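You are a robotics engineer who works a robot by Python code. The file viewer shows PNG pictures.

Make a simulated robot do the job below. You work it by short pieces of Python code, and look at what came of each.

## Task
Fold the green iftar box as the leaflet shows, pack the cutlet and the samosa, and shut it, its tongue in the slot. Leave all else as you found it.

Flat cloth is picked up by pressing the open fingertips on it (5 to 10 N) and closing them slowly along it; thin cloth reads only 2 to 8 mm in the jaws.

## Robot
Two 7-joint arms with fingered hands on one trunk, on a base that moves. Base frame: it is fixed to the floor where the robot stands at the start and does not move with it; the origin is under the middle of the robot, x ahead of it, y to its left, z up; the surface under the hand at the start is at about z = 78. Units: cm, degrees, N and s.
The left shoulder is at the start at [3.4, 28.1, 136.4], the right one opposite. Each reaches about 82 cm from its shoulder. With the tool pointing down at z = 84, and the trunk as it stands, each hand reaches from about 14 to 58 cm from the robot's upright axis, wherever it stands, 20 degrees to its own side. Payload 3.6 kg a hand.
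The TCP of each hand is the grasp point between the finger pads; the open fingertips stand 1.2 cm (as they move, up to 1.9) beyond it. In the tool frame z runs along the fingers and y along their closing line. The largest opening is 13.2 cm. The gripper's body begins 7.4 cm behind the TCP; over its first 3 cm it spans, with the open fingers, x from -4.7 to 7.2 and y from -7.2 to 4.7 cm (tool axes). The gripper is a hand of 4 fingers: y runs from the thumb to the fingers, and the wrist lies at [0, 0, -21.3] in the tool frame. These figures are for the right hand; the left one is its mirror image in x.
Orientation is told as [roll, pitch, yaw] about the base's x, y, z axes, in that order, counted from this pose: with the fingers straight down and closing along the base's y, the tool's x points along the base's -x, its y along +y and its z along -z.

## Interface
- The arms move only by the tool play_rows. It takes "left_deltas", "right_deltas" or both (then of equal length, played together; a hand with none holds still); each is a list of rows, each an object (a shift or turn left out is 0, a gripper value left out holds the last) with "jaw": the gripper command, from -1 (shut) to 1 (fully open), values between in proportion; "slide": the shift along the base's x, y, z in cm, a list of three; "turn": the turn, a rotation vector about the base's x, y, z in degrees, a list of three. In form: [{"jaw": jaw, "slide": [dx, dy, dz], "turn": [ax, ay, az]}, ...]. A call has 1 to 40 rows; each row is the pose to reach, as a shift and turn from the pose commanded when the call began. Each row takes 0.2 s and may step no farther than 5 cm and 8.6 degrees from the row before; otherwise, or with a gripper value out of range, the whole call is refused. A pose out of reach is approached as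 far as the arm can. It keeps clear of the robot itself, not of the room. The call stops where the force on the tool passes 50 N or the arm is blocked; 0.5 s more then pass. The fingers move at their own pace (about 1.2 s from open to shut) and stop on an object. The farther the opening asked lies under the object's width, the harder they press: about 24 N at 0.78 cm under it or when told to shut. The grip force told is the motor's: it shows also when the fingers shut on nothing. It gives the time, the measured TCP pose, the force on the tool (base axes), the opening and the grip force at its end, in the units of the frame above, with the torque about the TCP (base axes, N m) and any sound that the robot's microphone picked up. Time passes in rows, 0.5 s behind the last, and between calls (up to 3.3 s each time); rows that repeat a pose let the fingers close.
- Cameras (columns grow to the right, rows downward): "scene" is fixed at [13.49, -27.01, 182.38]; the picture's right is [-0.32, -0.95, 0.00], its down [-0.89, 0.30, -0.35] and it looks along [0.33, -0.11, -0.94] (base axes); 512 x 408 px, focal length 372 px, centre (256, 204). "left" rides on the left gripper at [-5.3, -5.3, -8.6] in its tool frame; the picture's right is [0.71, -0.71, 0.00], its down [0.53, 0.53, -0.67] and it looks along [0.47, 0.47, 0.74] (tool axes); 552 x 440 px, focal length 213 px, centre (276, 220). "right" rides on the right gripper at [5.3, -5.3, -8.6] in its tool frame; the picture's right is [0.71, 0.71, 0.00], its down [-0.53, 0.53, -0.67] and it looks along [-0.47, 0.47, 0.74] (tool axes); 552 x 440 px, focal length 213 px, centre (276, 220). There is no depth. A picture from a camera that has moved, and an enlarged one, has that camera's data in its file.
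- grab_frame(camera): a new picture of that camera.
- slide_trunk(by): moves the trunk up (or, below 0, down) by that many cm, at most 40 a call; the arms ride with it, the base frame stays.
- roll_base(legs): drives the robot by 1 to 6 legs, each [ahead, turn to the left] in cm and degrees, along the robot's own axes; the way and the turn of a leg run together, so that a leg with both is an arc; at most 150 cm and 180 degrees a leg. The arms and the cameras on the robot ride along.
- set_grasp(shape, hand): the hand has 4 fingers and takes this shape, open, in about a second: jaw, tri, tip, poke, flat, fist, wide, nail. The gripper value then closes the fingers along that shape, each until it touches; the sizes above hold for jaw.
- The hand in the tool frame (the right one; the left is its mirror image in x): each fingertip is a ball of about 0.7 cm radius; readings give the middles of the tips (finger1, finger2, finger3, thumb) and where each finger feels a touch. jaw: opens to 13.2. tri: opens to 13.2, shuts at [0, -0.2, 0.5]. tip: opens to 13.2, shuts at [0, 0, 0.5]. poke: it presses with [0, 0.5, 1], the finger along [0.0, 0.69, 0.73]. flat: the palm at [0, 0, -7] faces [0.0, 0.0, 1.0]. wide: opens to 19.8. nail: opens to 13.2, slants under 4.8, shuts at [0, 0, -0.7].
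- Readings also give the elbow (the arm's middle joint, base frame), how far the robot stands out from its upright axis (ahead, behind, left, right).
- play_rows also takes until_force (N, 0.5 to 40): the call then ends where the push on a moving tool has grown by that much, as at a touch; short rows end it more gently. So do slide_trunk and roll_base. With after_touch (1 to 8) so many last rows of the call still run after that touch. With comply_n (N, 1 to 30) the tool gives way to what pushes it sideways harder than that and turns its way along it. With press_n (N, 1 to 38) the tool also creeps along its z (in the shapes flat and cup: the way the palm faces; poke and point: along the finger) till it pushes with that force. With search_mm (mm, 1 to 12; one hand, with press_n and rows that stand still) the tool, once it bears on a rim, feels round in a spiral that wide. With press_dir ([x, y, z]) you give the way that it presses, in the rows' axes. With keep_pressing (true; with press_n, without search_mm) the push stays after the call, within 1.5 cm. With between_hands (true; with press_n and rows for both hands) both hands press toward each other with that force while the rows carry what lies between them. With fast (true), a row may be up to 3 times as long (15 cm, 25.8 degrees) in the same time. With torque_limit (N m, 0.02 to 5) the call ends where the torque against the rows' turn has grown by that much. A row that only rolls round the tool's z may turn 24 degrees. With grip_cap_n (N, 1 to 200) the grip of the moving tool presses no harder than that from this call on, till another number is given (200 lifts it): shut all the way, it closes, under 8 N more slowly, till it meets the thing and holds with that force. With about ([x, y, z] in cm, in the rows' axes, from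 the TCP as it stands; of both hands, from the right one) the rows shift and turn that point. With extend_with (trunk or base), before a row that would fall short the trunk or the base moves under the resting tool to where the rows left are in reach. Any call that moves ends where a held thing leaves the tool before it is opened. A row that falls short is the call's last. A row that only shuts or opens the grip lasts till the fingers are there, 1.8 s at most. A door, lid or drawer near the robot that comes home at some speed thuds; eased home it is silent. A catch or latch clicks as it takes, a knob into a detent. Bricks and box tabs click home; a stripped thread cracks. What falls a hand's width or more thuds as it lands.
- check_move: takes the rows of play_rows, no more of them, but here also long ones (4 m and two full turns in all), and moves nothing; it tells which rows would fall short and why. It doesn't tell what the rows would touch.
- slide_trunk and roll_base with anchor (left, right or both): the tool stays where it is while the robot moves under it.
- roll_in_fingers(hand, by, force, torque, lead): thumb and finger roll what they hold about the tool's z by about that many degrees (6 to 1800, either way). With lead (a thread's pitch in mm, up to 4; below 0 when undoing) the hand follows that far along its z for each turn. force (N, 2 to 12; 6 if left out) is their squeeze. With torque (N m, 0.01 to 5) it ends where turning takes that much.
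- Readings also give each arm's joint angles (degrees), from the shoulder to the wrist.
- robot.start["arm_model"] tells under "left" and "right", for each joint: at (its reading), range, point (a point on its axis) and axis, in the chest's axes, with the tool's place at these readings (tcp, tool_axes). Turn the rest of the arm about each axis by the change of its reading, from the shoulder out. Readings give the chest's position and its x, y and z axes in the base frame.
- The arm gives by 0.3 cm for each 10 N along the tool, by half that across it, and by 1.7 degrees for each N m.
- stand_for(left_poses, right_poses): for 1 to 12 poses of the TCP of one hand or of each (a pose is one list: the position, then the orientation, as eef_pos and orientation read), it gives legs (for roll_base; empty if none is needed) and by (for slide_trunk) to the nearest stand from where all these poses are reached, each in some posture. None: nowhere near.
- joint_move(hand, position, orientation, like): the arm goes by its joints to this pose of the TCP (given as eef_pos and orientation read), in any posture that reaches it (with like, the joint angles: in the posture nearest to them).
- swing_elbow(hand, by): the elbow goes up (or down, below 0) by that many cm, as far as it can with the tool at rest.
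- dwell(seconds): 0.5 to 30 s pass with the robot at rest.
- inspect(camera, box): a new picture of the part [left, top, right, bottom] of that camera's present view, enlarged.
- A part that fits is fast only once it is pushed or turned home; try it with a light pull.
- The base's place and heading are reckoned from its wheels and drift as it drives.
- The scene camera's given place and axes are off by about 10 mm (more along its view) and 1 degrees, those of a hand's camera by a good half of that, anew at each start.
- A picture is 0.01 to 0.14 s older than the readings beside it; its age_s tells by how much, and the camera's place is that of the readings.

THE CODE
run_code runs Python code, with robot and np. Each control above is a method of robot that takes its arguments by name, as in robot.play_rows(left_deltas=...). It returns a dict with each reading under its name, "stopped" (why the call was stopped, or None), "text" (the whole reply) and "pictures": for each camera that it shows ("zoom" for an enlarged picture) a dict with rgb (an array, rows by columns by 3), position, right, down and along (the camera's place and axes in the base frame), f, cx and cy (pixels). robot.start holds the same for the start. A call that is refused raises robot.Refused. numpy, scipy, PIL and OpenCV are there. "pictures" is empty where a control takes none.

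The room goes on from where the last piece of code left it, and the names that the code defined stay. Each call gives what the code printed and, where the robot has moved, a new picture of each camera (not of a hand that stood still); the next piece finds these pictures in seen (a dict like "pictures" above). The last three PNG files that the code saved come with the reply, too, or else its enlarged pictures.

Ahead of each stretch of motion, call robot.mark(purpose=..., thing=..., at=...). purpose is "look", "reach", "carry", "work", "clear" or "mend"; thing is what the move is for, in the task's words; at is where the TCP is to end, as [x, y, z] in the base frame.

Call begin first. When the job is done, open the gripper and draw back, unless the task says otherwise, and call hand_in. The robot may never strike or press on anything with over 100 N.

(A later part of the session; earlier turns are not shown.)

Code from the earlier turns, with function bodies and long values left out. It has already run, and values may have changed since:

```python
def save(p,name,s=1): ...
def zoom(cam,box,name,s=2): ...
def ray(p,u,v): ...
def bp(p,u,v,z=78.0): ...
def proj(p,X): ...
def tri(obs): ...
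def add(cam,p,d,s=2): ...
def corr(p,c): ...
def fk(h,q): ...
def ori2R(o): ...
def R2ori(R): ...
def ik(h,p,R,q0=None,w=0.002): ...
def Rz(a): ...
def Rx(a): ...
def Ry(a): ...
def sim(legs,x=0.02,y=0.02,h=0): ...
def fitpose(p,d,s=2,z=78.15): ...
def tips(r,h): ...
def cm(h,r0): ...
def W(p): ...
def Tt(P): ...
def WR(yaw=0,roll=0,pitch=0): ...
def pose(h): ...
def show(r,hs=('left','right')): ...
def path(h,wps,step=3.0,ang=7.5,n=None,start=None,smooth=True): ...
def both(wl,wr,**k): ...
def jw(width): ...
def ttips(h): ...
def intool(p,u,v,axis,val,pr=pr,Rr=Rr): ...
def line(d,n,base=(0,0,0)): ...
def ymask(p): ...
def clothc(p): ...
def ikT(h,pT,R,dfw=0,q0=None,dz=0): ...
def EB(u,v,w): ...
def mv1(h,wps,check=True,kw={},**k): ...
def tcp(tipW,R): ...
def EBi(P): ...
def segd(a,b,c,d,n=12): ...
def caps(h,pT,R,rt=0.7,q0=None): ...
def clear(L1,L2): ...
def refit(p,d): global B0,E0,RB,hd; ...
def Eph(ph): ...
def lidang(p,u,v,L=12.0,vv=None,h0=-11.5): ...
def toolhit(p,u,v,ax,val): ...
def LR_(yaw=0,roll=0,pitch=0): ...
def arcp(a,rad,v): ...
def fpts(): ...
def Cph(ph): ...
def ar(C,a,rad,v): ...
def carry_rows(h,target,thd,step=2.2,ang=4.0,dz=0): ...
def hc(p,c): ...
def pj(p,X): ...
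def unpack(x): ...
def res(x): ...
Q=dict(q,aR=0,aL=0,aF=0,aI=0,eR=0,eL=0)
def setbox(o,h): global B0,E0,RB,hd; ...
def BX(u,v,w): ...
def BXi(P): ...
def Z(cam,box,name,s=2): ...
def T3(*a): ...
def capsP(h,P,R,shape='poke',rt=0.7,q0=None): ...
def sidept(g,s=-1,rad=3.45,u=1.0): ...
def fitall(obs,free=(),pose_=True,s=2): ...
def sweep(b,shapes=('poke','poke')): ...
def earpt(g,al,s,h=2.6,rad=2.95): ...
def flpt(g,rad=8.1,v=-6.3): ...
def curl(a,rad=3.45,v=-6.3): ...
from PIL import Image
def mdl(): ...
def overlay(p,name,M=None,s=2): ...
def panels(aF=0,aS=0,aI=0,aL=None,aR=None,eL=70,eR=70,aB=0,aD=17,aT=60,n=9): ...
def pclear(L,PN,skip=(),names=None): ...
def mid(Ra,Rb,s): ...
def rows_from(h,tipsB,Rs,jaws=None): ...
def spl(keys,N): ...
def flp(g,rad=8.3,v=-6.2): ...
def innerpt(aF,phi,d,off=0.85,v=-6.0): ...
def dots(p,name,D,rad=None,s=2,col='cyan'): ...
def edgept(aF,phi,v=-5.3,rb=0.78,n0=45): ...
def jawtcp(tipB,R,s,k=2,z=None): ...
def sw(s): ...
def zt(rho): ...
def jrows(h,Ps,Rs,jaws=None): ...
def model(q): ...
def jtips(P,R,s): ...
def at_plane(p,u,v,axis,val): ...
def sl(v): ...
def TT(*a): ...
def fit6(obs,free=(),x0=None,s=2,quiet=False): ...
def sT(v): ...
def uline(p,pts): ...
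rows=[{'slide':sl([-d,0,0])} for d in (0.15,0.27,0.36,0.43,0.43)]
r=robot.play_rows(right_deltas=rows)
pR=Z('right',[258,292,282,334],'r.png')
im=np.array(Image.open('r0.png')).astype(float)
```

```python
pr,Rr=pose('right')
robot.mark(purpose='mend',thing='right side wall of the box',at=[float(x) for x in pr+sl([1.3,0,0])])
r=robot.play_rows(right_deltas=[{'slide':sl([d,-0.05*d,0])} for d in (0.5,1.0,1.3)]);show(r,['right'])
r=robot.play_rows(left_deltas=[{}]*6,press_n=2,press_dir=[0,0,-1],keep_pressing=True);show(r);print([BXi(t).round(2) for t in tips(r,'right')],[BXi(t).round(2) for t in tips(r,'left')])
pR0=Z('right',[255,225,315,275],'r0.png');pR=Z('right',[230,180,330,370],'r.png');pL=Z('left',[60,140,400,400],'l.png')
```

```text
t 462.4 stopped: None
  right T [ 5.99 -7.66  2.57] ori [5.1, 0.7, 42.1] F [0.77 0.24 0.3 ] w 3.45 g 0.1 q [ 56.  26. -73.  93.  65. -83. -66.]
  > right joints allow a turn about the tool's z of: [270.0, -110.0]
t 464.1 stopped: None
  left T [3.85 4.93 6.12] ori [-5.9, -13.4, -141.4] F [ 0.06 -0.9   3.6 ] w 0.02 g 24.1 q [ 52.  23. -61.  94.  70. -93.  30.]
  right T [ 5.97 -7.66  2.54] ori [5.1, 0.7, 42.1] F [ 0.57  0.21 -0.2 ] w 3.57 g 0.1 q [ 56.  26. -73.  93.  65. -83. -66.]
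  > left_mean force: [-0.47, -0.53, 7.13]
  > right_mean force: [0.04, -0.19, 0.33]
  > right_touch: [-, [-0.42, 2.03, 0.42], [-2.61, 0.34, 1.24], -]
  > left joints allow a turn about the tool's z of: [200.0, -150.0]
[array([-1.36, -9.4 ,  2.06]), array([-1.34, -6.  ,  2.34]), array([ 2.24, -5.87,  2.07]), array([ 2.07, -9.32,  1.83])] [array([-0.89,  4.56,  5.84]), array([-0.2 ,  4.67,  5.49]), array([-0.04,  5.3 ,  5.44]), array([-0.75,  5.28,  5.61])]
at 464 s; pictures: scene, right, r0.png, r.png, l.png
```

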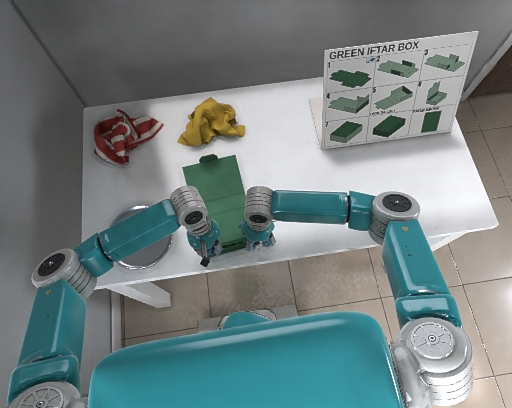

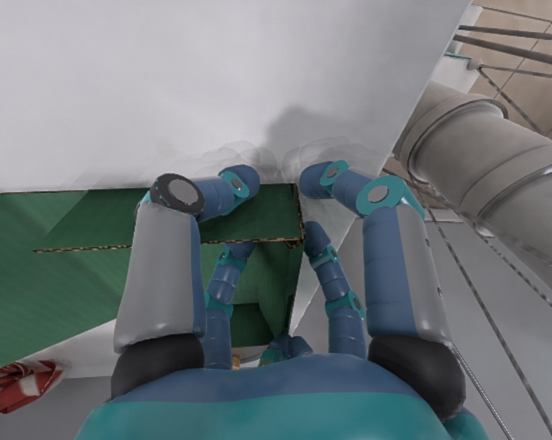

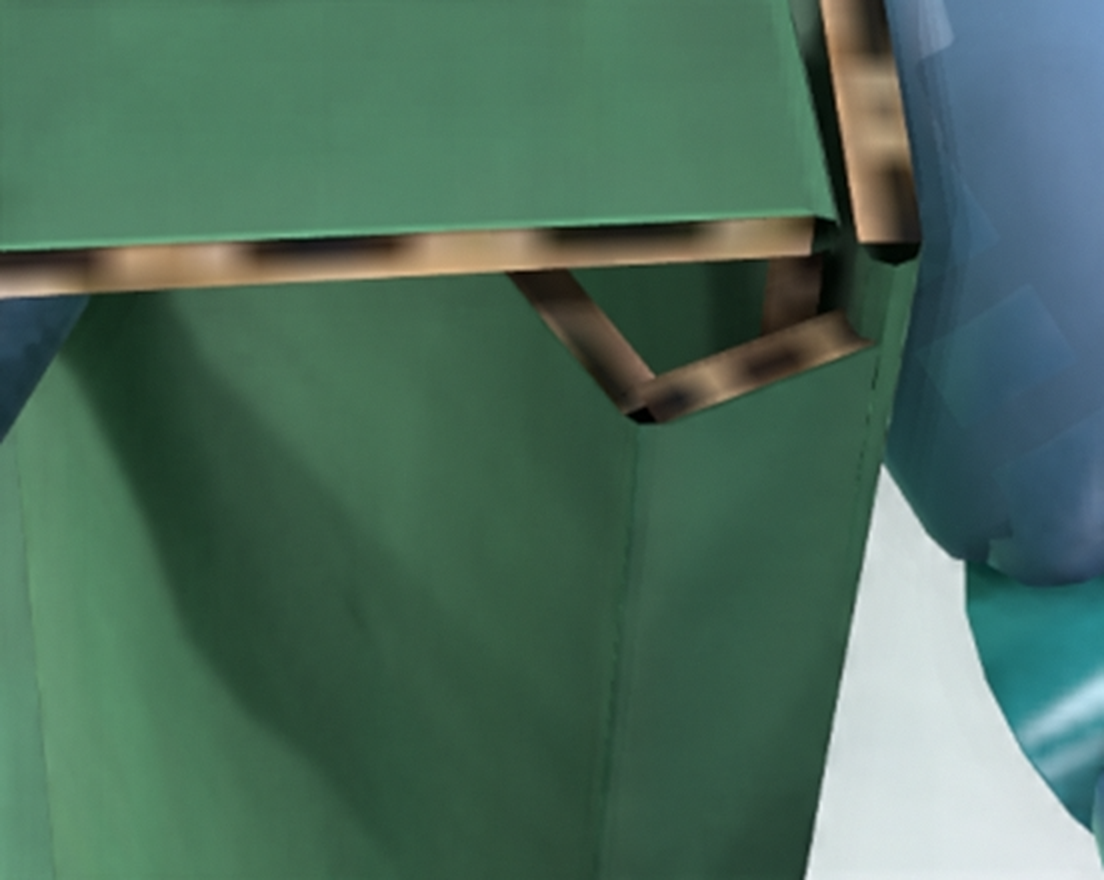

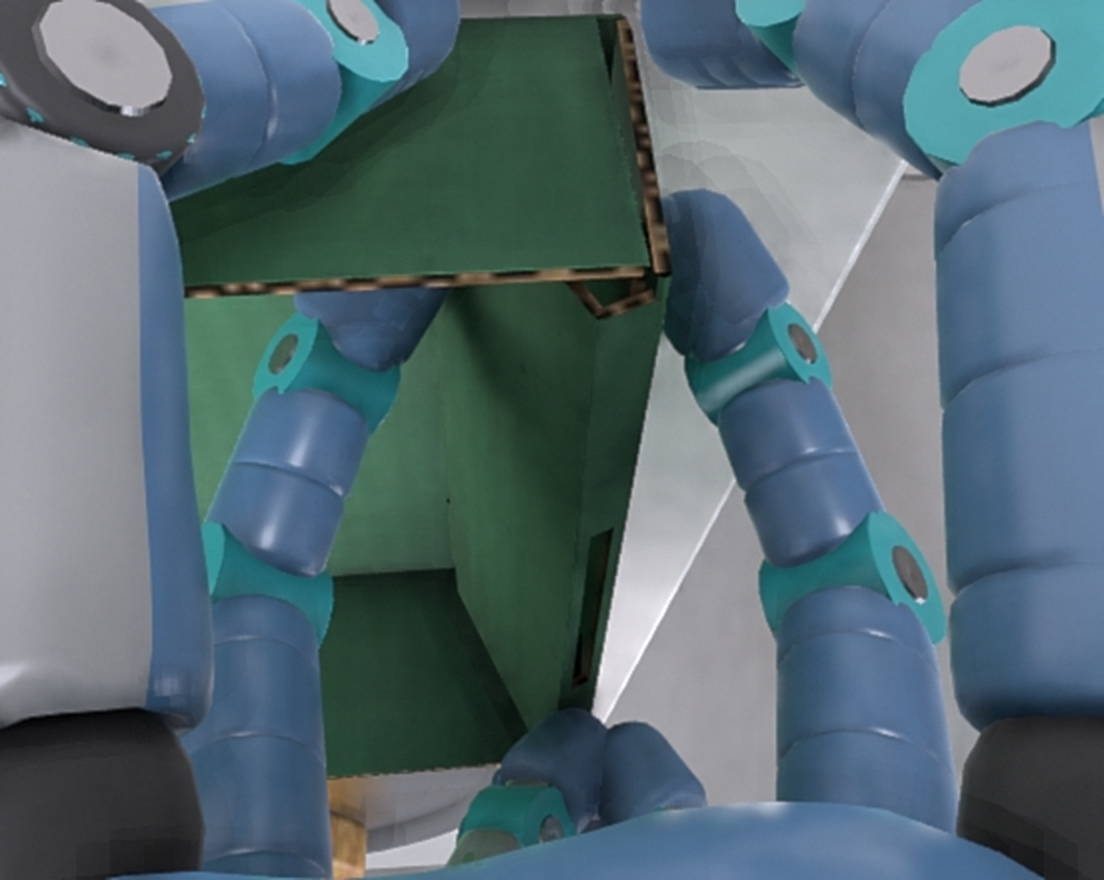

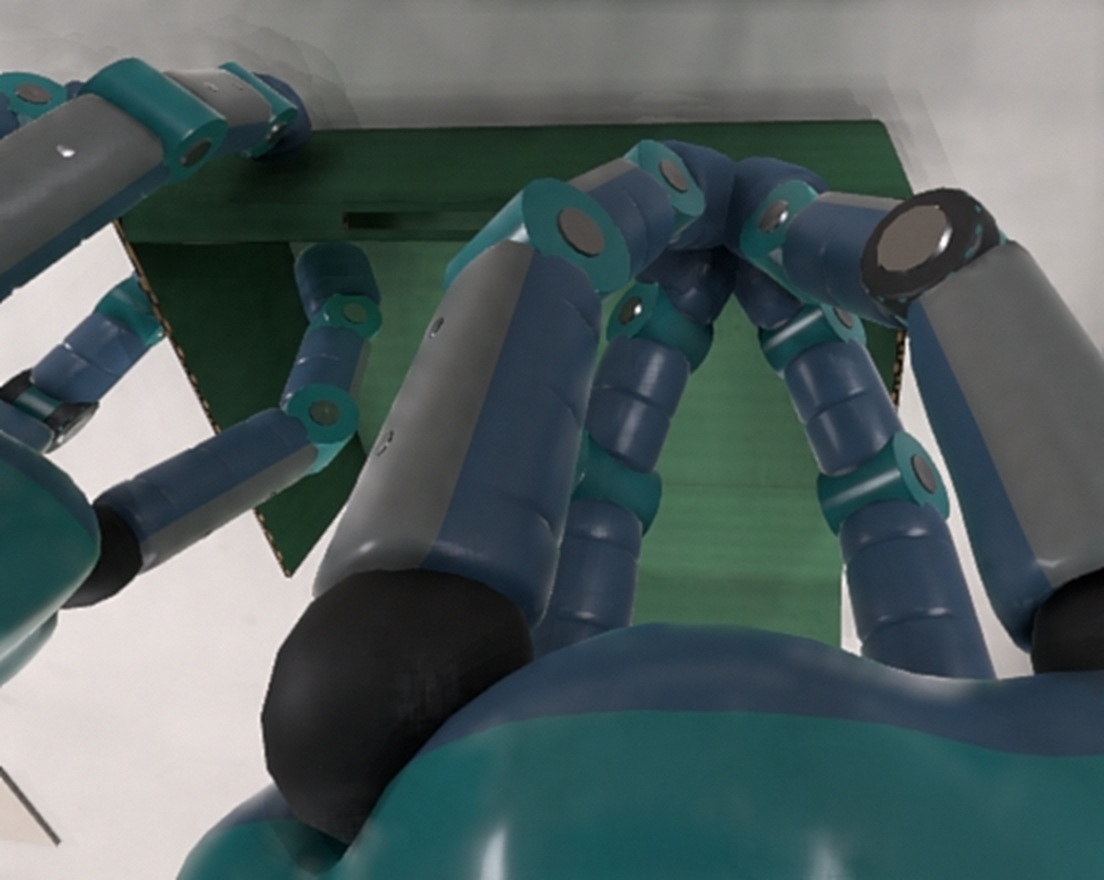

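```python
robot.mark(purpose='work',thing='top of the front wall',at=[float(x) for x in pose('left')[0]+sl([-0.25,0,-0.2])])
r=robot.play_rows(right_deltas=[{'slide':sl([-d,0,0])} for d in (0.25,0.45)])
r=robot.play_rows(left_deltas=[{'slide':sl([-d,0,0])} for d in (0.15,0.28,0.28,0.28,0.28,0.28,0.28)],press_n=20,press_dir=[0,0,-1],keep_pressing=True);show(r);print([BXi(t).round(2) for t in tips(r,'right')],[BXi(t).round(2) for t in tips(r,'left')])
pR0=Z('right',[255,225,315,275],'r0.png');pR=Z('right',[230,180,330,370],'r.png');pL=Z('left',[60,140,400,400],'l.png')
```

```text
t 467.4 stopped: None
  left T [3.77 4.84 5.94] ori [-5.5, -13.2, -141.3] F [ 0.76  3.09 20.  ] w 0.02 g 23.3 q [ 51.  24. -62.  94.  70. -92.  30.]
  right T [ 5.48 -7.58  2.57] ori [5.1, 0.8, 42.1] F [-0.45  0.22  0.1 ] w 3.48 g 0.0 q [ 56.  26. -73.  94.  64. -83. -65.]
  > left_mean force: [1.47, 2.08, 18.36]
  > right_mean force: [-0.05, 0.36, -0.14]
  > left joints allow a turn about the tool's z of: [200.0, -160.0]
[array([-1.85, -9.26,  2.09]), array([-1.95, -5.84,  2.3 ]), array([ 1.58, -5.83,  2.  ]), array([ 1.59, -9.18,  1.86])] [array([-0.98,  4.48,  5.66]), array([-0.29,  4.59,  5.31]), array([-0.11,  5.26,  5.31]), array([-0.84,  5.2 ,  5.43])]
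at 467 s; pictures: scene, right, r0.png, r.png, l.png
```

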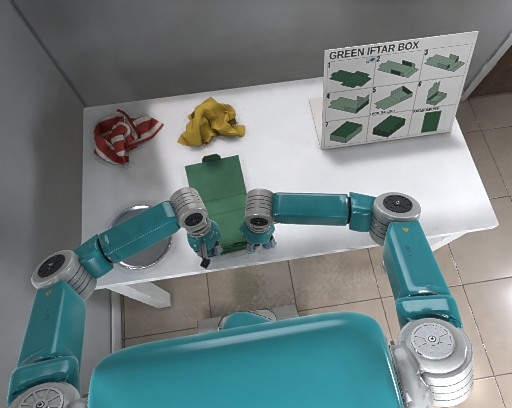

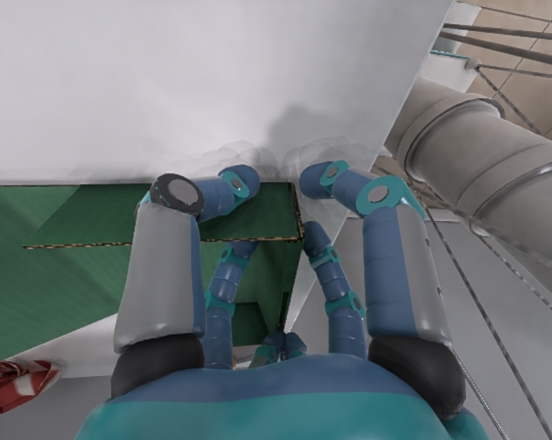

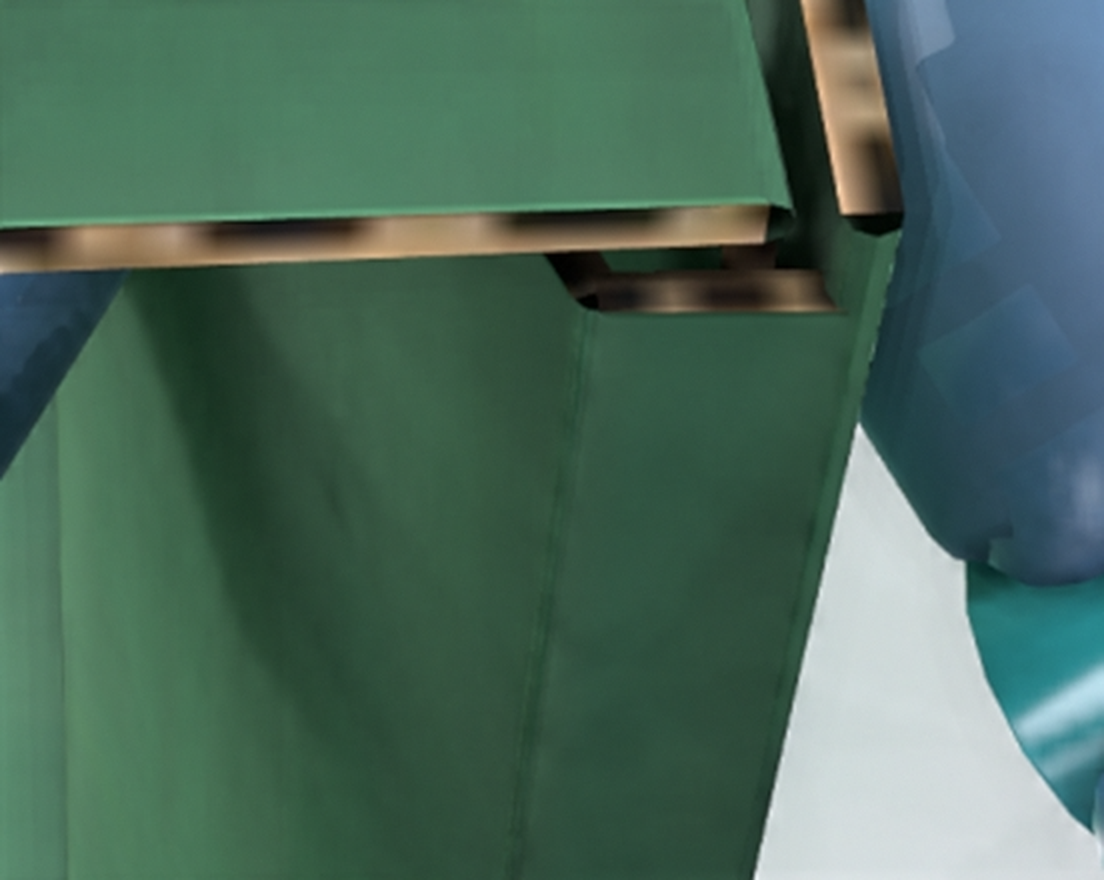

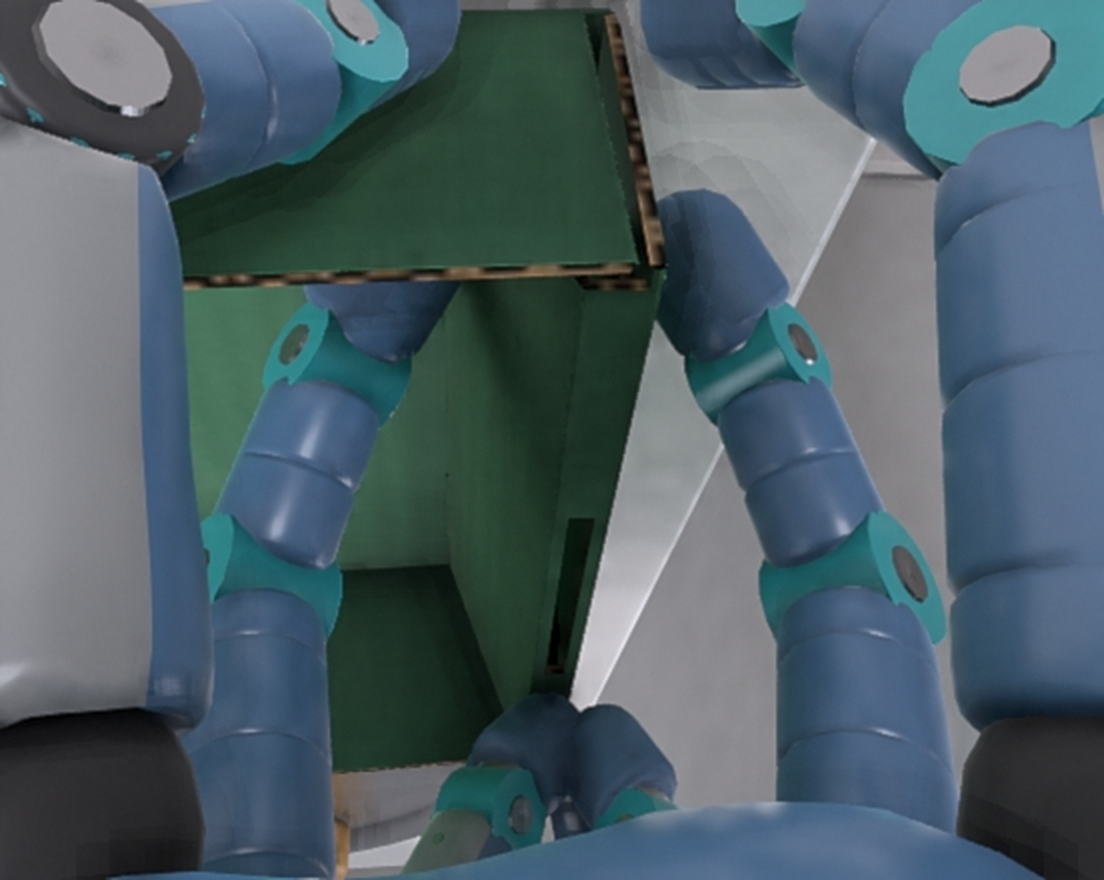

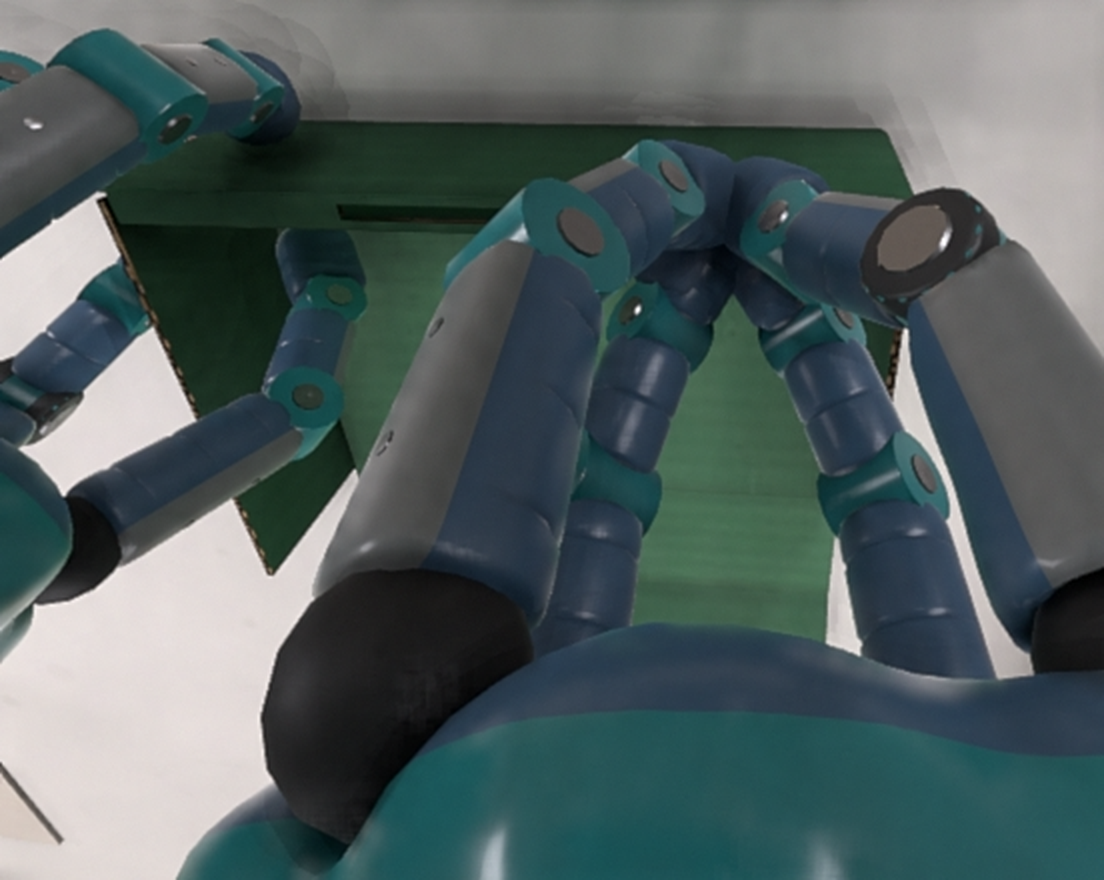

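```python
Q['Wi_top']=7.95
pRf=Z('right',[0,150,330,400],'rf.png')
def corner_frame(p,a,b_,wa=4.85):
    A=Tt(bp(p,a[0]/2,a[1]/2,78+wa));B_=Tt(bp(p,b_[0]/2,b_[1]/2,78+wa));return A,B_,np.degrees(np.arctan2(-(B_-A)[0],(B_-A)[1]))
print(corner_frame(pR,(583,292),(536,690),4.7))
uline(pR,{'foot L':((449,566),1,7.7),'ridge':((536,690),1,4.2),'ridge R':((583,292),1,-7.9),'outer':((571,697),1,4.2),'outer R':((662,285),1,-7.9),'footR':((618,12),2,0.1),'notch':((588,13),2,0.0),'sidetop':((632,265),2,4.5)})
```

```text
(array([ 5.22, -7.72,  4.7 ]), array([4.25, 4.23, 4.7 ]), np.float64(4.6425875673654975))
foot L [1.78 7.7  0.72]
ridge [-0.    4.2   4.72]
ridge R [-0.34 -7.9   4.84]
outer [-0.64  4.2   4.88]
outer R [-1.14 -7.9   4.8 ]
footR [-1.3  -7.86  0.1 ]
notch [-0.91 -7.78  0.  ]
sidetop [-0.88 -7.88  4.5 ]
at 467 s; pictures: rf.png
```

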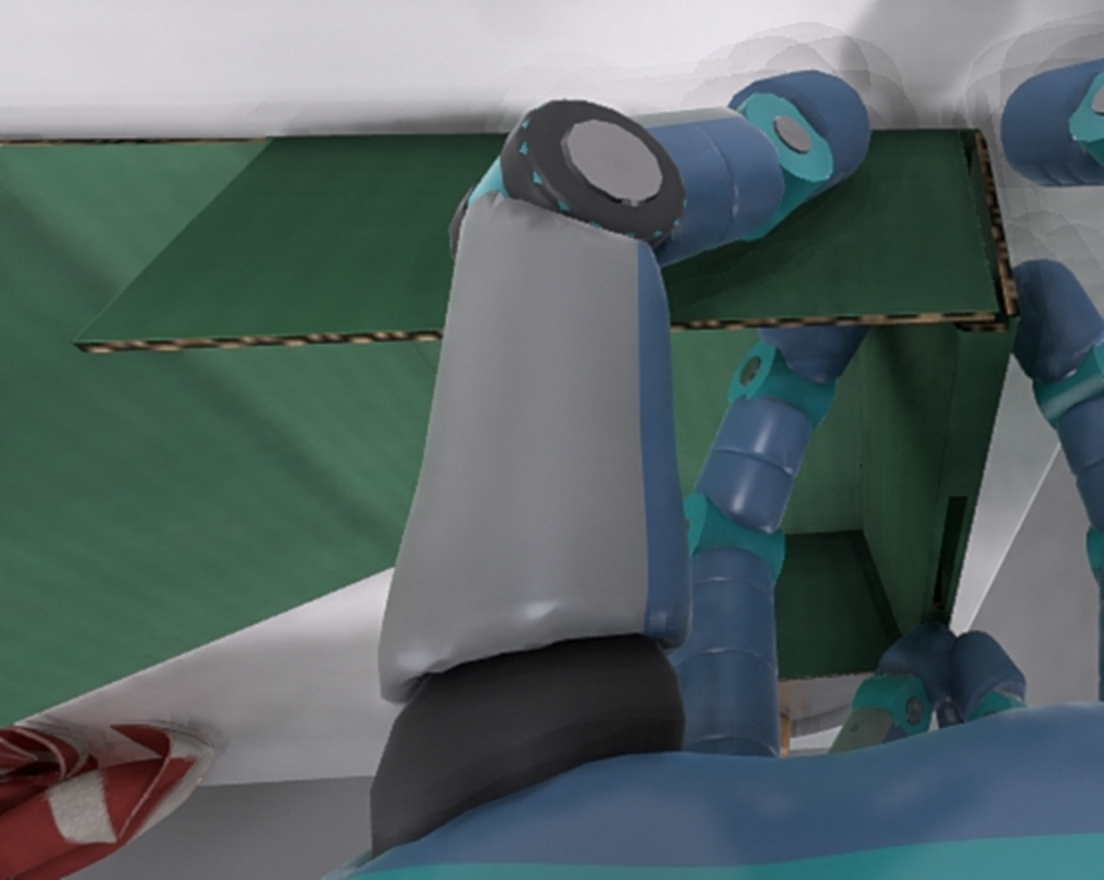

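```python
setbox(np.array([4.26,0.12,0]),4.6)
pr,Rr=pose('right');print([BXi(t).round(2) for t in tips(r,'right')])
ws=[2.9,2.35,1.9,1.5,1.5]
dirv=Rr@np.array([1.,0,0])
rows=[{'jaw':jw(w),'slide':[float(x) for x in dirv*(3.5-w)/2]} for w in ws]
robot.mark(purpose='work',thing='tabs of the inner front wall',at=[float(x) for x in pr+rows[-1]['slide']])
r=robot.play_rows(right_deltas=rows,grip_cap_n=16);show(r);print([BXi(t).round(2) for t in tips(r,'right')],r['right_fingertips'])
pR0=Z('right',[240,225,300,275],'r0.png');pR=Z('right',[230,180,330,370],'r.png');pL=Z('left',[60,140,400,400],'l.png')
```

```text
[array([-1.11, -9.47,  2.09]), array([-1.32, -6.05,  2.3 ]), array([ 2.21, -5.93,  2.  ]), array([ 2.32, -9.29,  1.86])]
t 468.8 stopped: None
  left T [3.74 4.81 5.94] ori [-5.5, -13.3, -141.4] F [ 0.76  0.85 20.2 ] w 0.02 g 24.0 q [ 51.  24. -62.  94.  70. -92.  30.]
  right T [ 4.8  -8.41  2.65] ori [5.1, 0.5, 41.9] F [2.63 3.43 1.3 ] w 2.41 g 8.0 q [ 55.  28. -73.  97.  64. -83. -64.]
  > right_touch: [-, [-0.27, 1.05, 0.27], [-2.51, 0.35, 1.25], -]
  > right joints allow a turn about the tool's z of: [270.0, -110.0]
[array([-0.74, -9.17,  2.57]), array([-1.32, -7.51,  2.42]), array([ 1.6 , -6.62,  2.07]), array([ 0.67, -9.23,  2.32])] [[0.86, 0.01, 0.09], [0.02, 1.54, 0.37], [-2.61, -0.05, 0.56], [-0.05, -1.09, 0.23]]
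at 469 s; pictures: scene, right, r0.png, r.png, l.png
```

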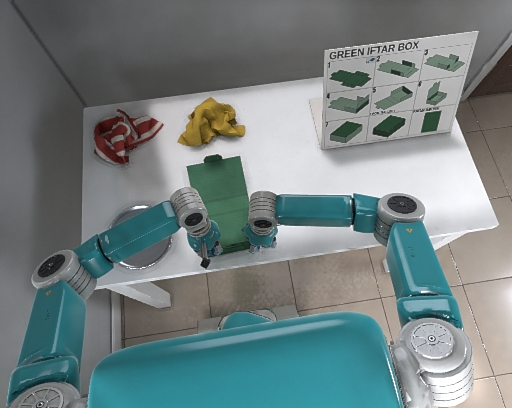

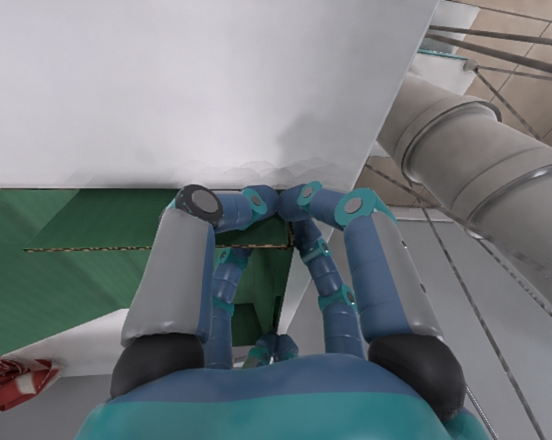

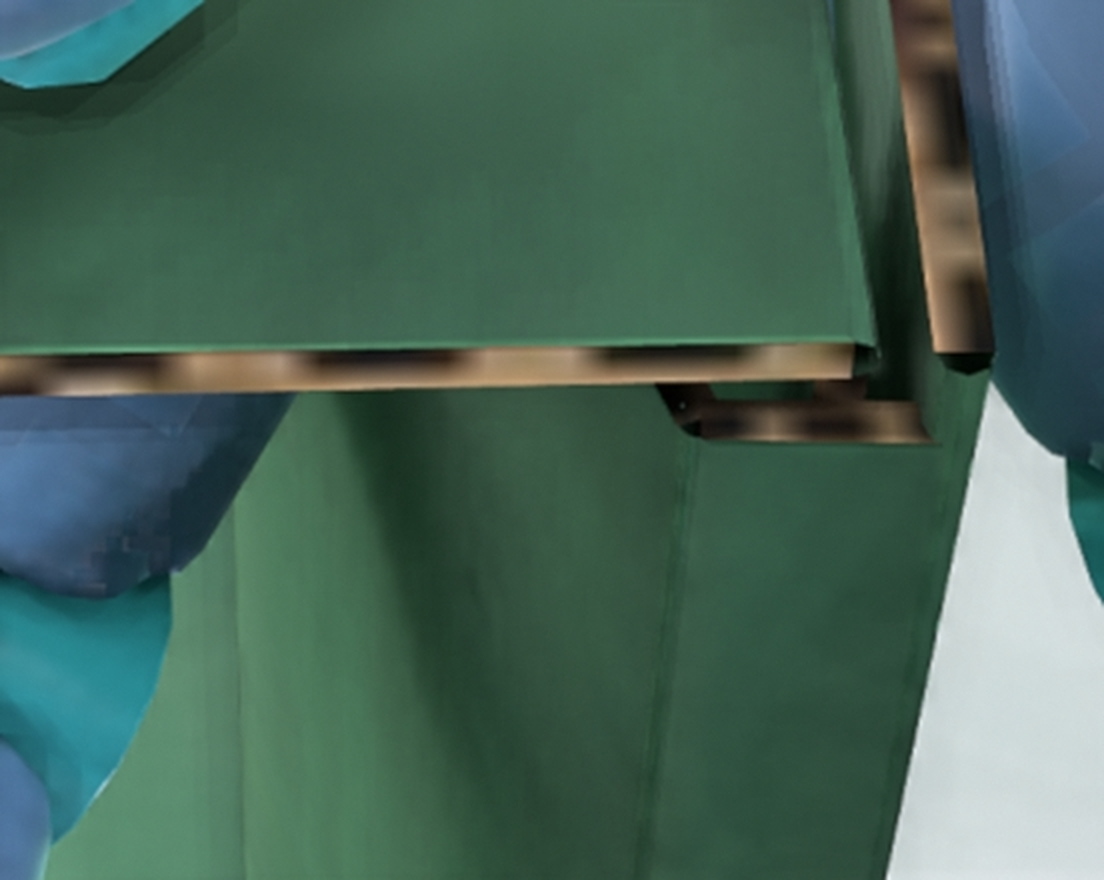

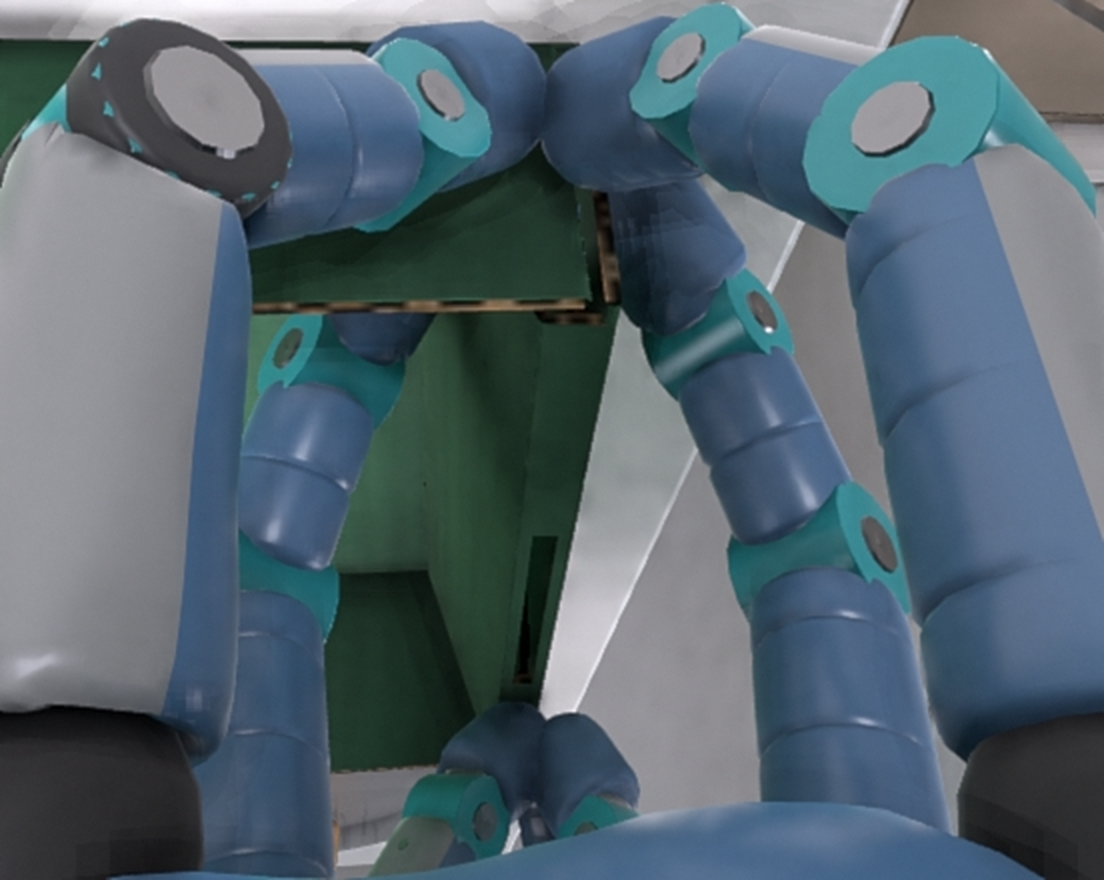

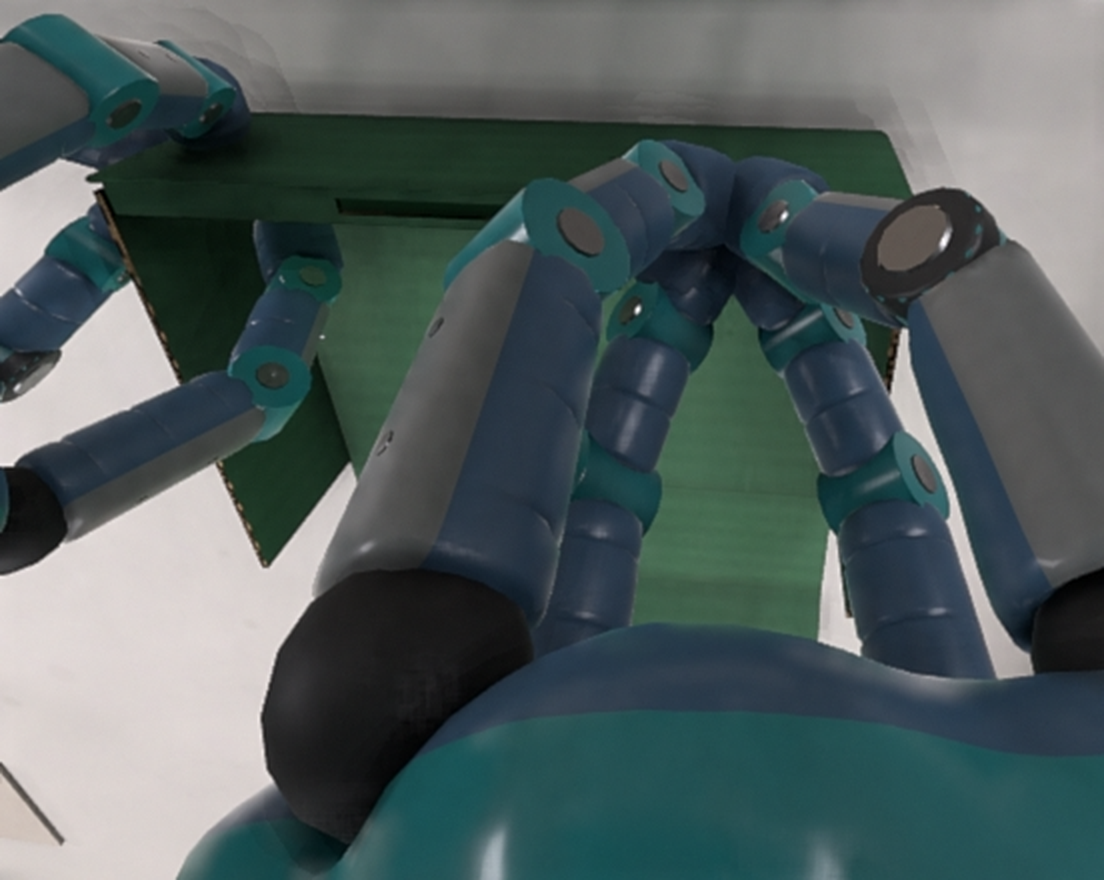

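```python
pr=Z('right',[0,0,552,440],'r_full')
pl=Z('left',[0,0,552,440],'l_full')
ps=Z('scene',[0,0,512,408],'s_full')
```

```text
Traceback (most recent call last):
  File "code213", line 1, in <module>
    pr=Z('right',[0,0,552,440],'r_full')
  File "code127", line 9, in Z
    p=zoom(cam,box,name,s); return corr(p,cS) if cam=='scene' else hc(p,CH[cam])
  File "code2", line 3, in zoom
    p=r['pictures']['zoom']; save(p,name,s); return p
                             ~~~~^^^^^^^^^^
  File "code1", line 6, in save
    im.save(name)
    ~~~~~~~^^^^^^
ValueError: unknown file extension:
at 469 s; pictures: 747_zoom.png
```

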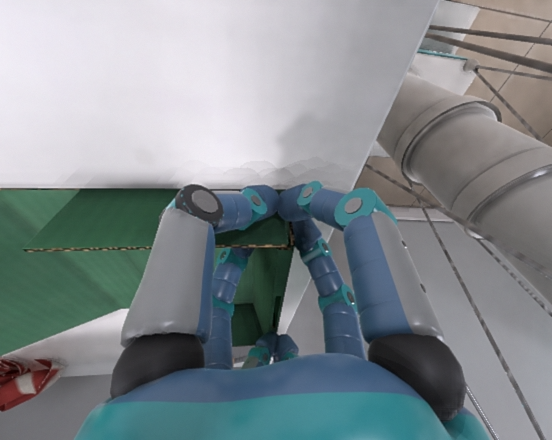

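```python
pr=Z('right',[170,200,370,380],'r_full.png')
pl=Z('left',[0,0,552,440],'l_full.png')
ps=Z('scene',[0,0,512,408],'s_full.png')
```

```text
at 469 s; pictures: r_full.png, l_full.png, s_full.png
```

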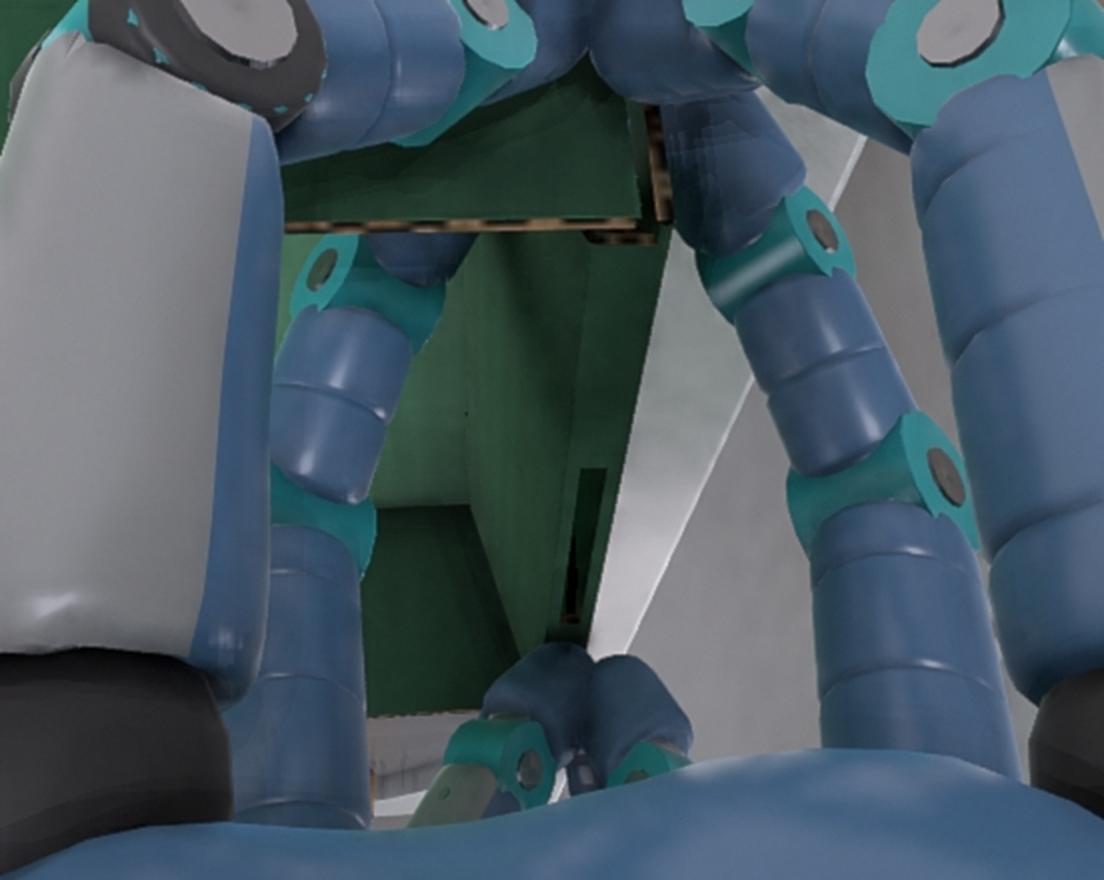

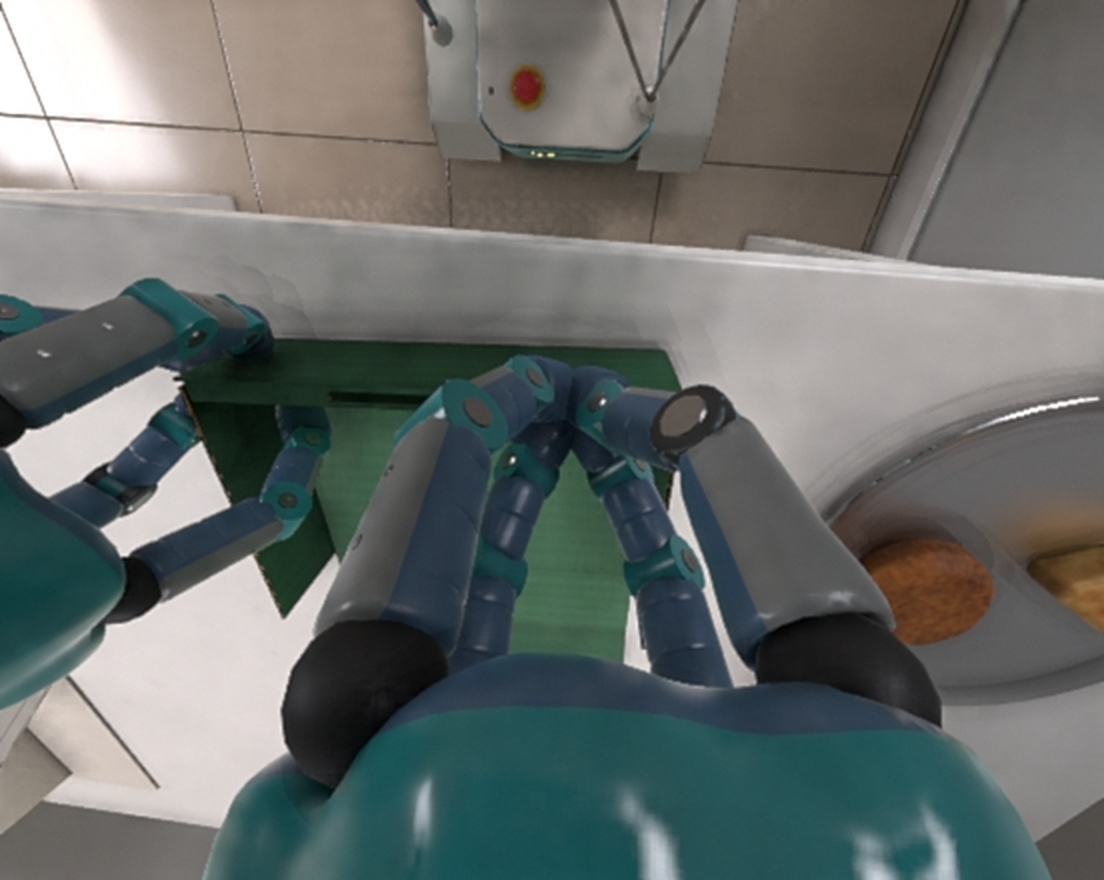

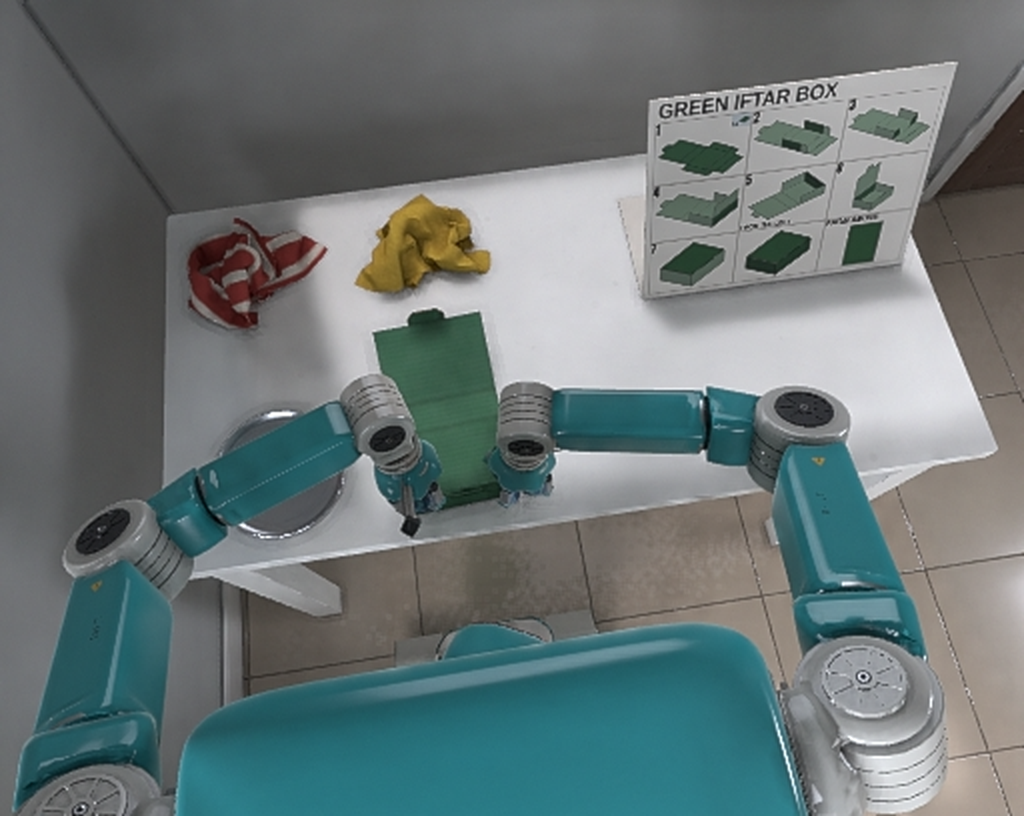

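```python
P,R=pose('left')
robot.mark(purpose='work',thing='inner front wall of the green iftar box',at=[float(x) for x in pose('right')[0]])
r=robot.play_rows(left_deltas=[{}]*6,press_n=5,press_dir=[0,0,-1],keep_pressing=True)
show(r); print(r['stopped']); print([l for l in r['text'].split('\n') if 'sound' in l or 'click' in l or 'heard' in l])
pr=Z('right',[170,200,370,380],'r_full.png')
```

```text
t 470.6 stopped: None
  left T [3.57 4.85 6.02] ori [-5.7, -13.4, -141.4] F [-0.3   0.55  6.3 ] w 0.02 g 23.9 q [ 51.  23. -62.  94.  70. -93.  30.]
  right T [ 4.71 -8.26  2.51] ori [5.1, 0.8, 42.0] F [0.09 0.63 0.8 ] w 1.85 g 8.3 q [ 55.  28. -73.  97.  64. -83. -65.]
  > left_mean force: [0.14, -0.22, 7.8]
  > right_mean force: [0.46, 1.89, 0.56]
  > right_touch: [-, [-0.34, 0.67, 0.16], [-1.11, 0.39, 0.24], -]
  > left joints allow a turn about the tool's z of: [200.0, -150.0]
None
[]
at 471 s; pictures: scene, right, r_full.png
```

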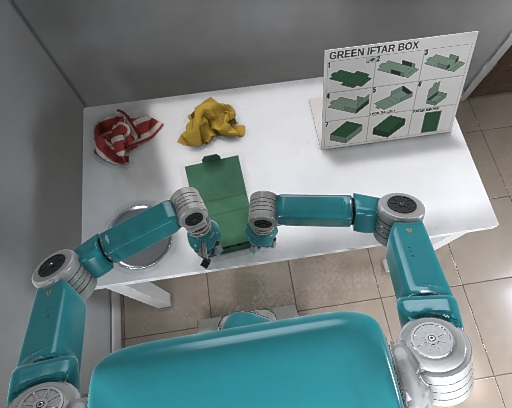

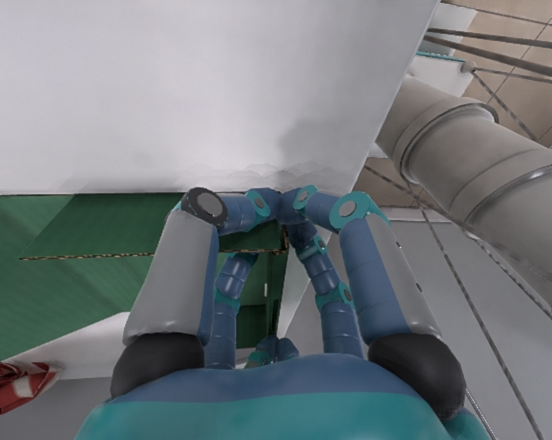

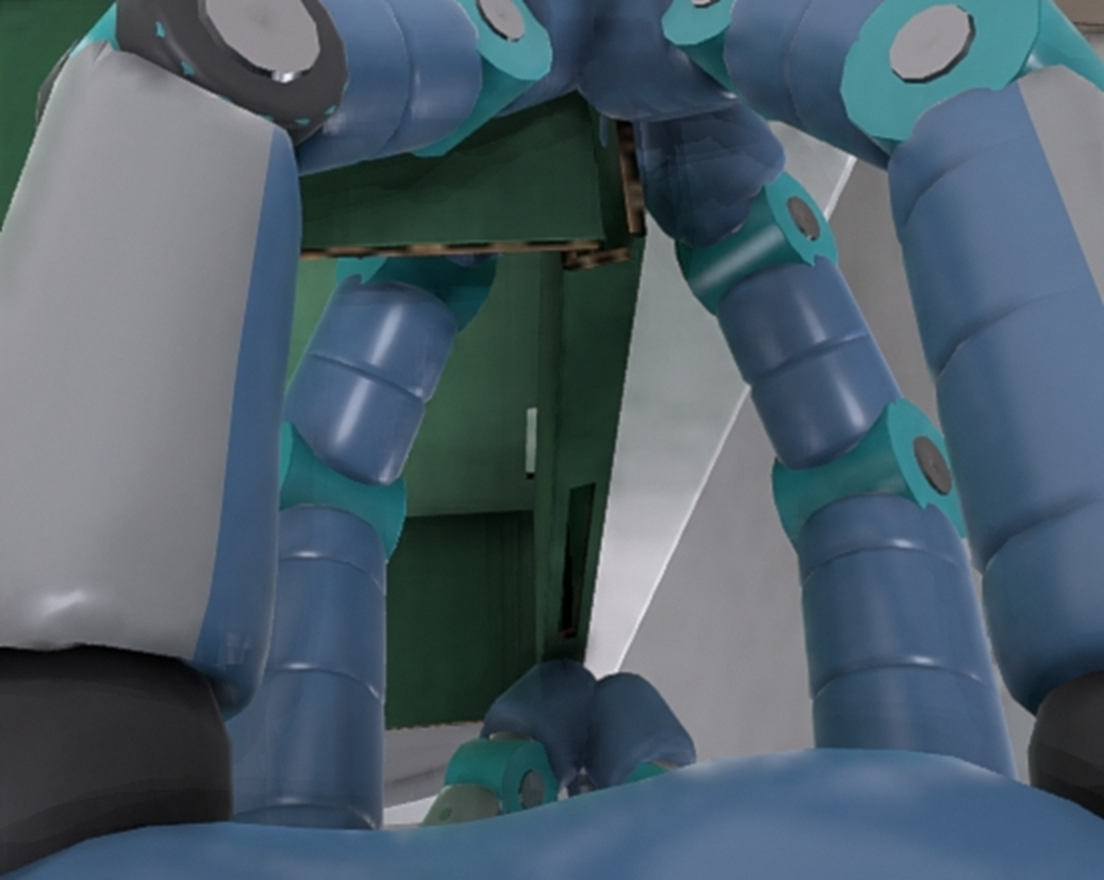

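```python
pr=Z('right',[240,260,310,345],'r_a.png')
pr2=Z('right',[245,205,315,275],'r_b.png')
print(r['right_fingertips'],r['right_touch'])
print(np.round([BXi(t) for t in tips(r,'right')],2))
print(np.round([BXi(t) for t in tips(r,'left')],2))
print(BXi(pr['position']))
```

```text
[[0.56, -0.02, -0.03], [0.05, 1.07, 0.21], [-1.38, -0.03, 0.14], [-0.02, -0.76, 0.19]] [None, [-0.34, 0.67, 0.16], [-1.11, 0.39, 0.24], None]
[[-0.59 -8.82  2.55]
 [-1.06 -7.7   2.4 ]
 [ 0.71 -7.39  2.35]
 [ 0.33 -8.88  2.25]]
[[-0.86  4.31  5.74]
 [-0.18  4.45  5.39]
 [-0.01  5.12  5.39]
 [-0.74  5.04  5.51]]
[  0.96 -16.39  10.64]
at 471 s; pictures: r_a.png, r_b.png
```

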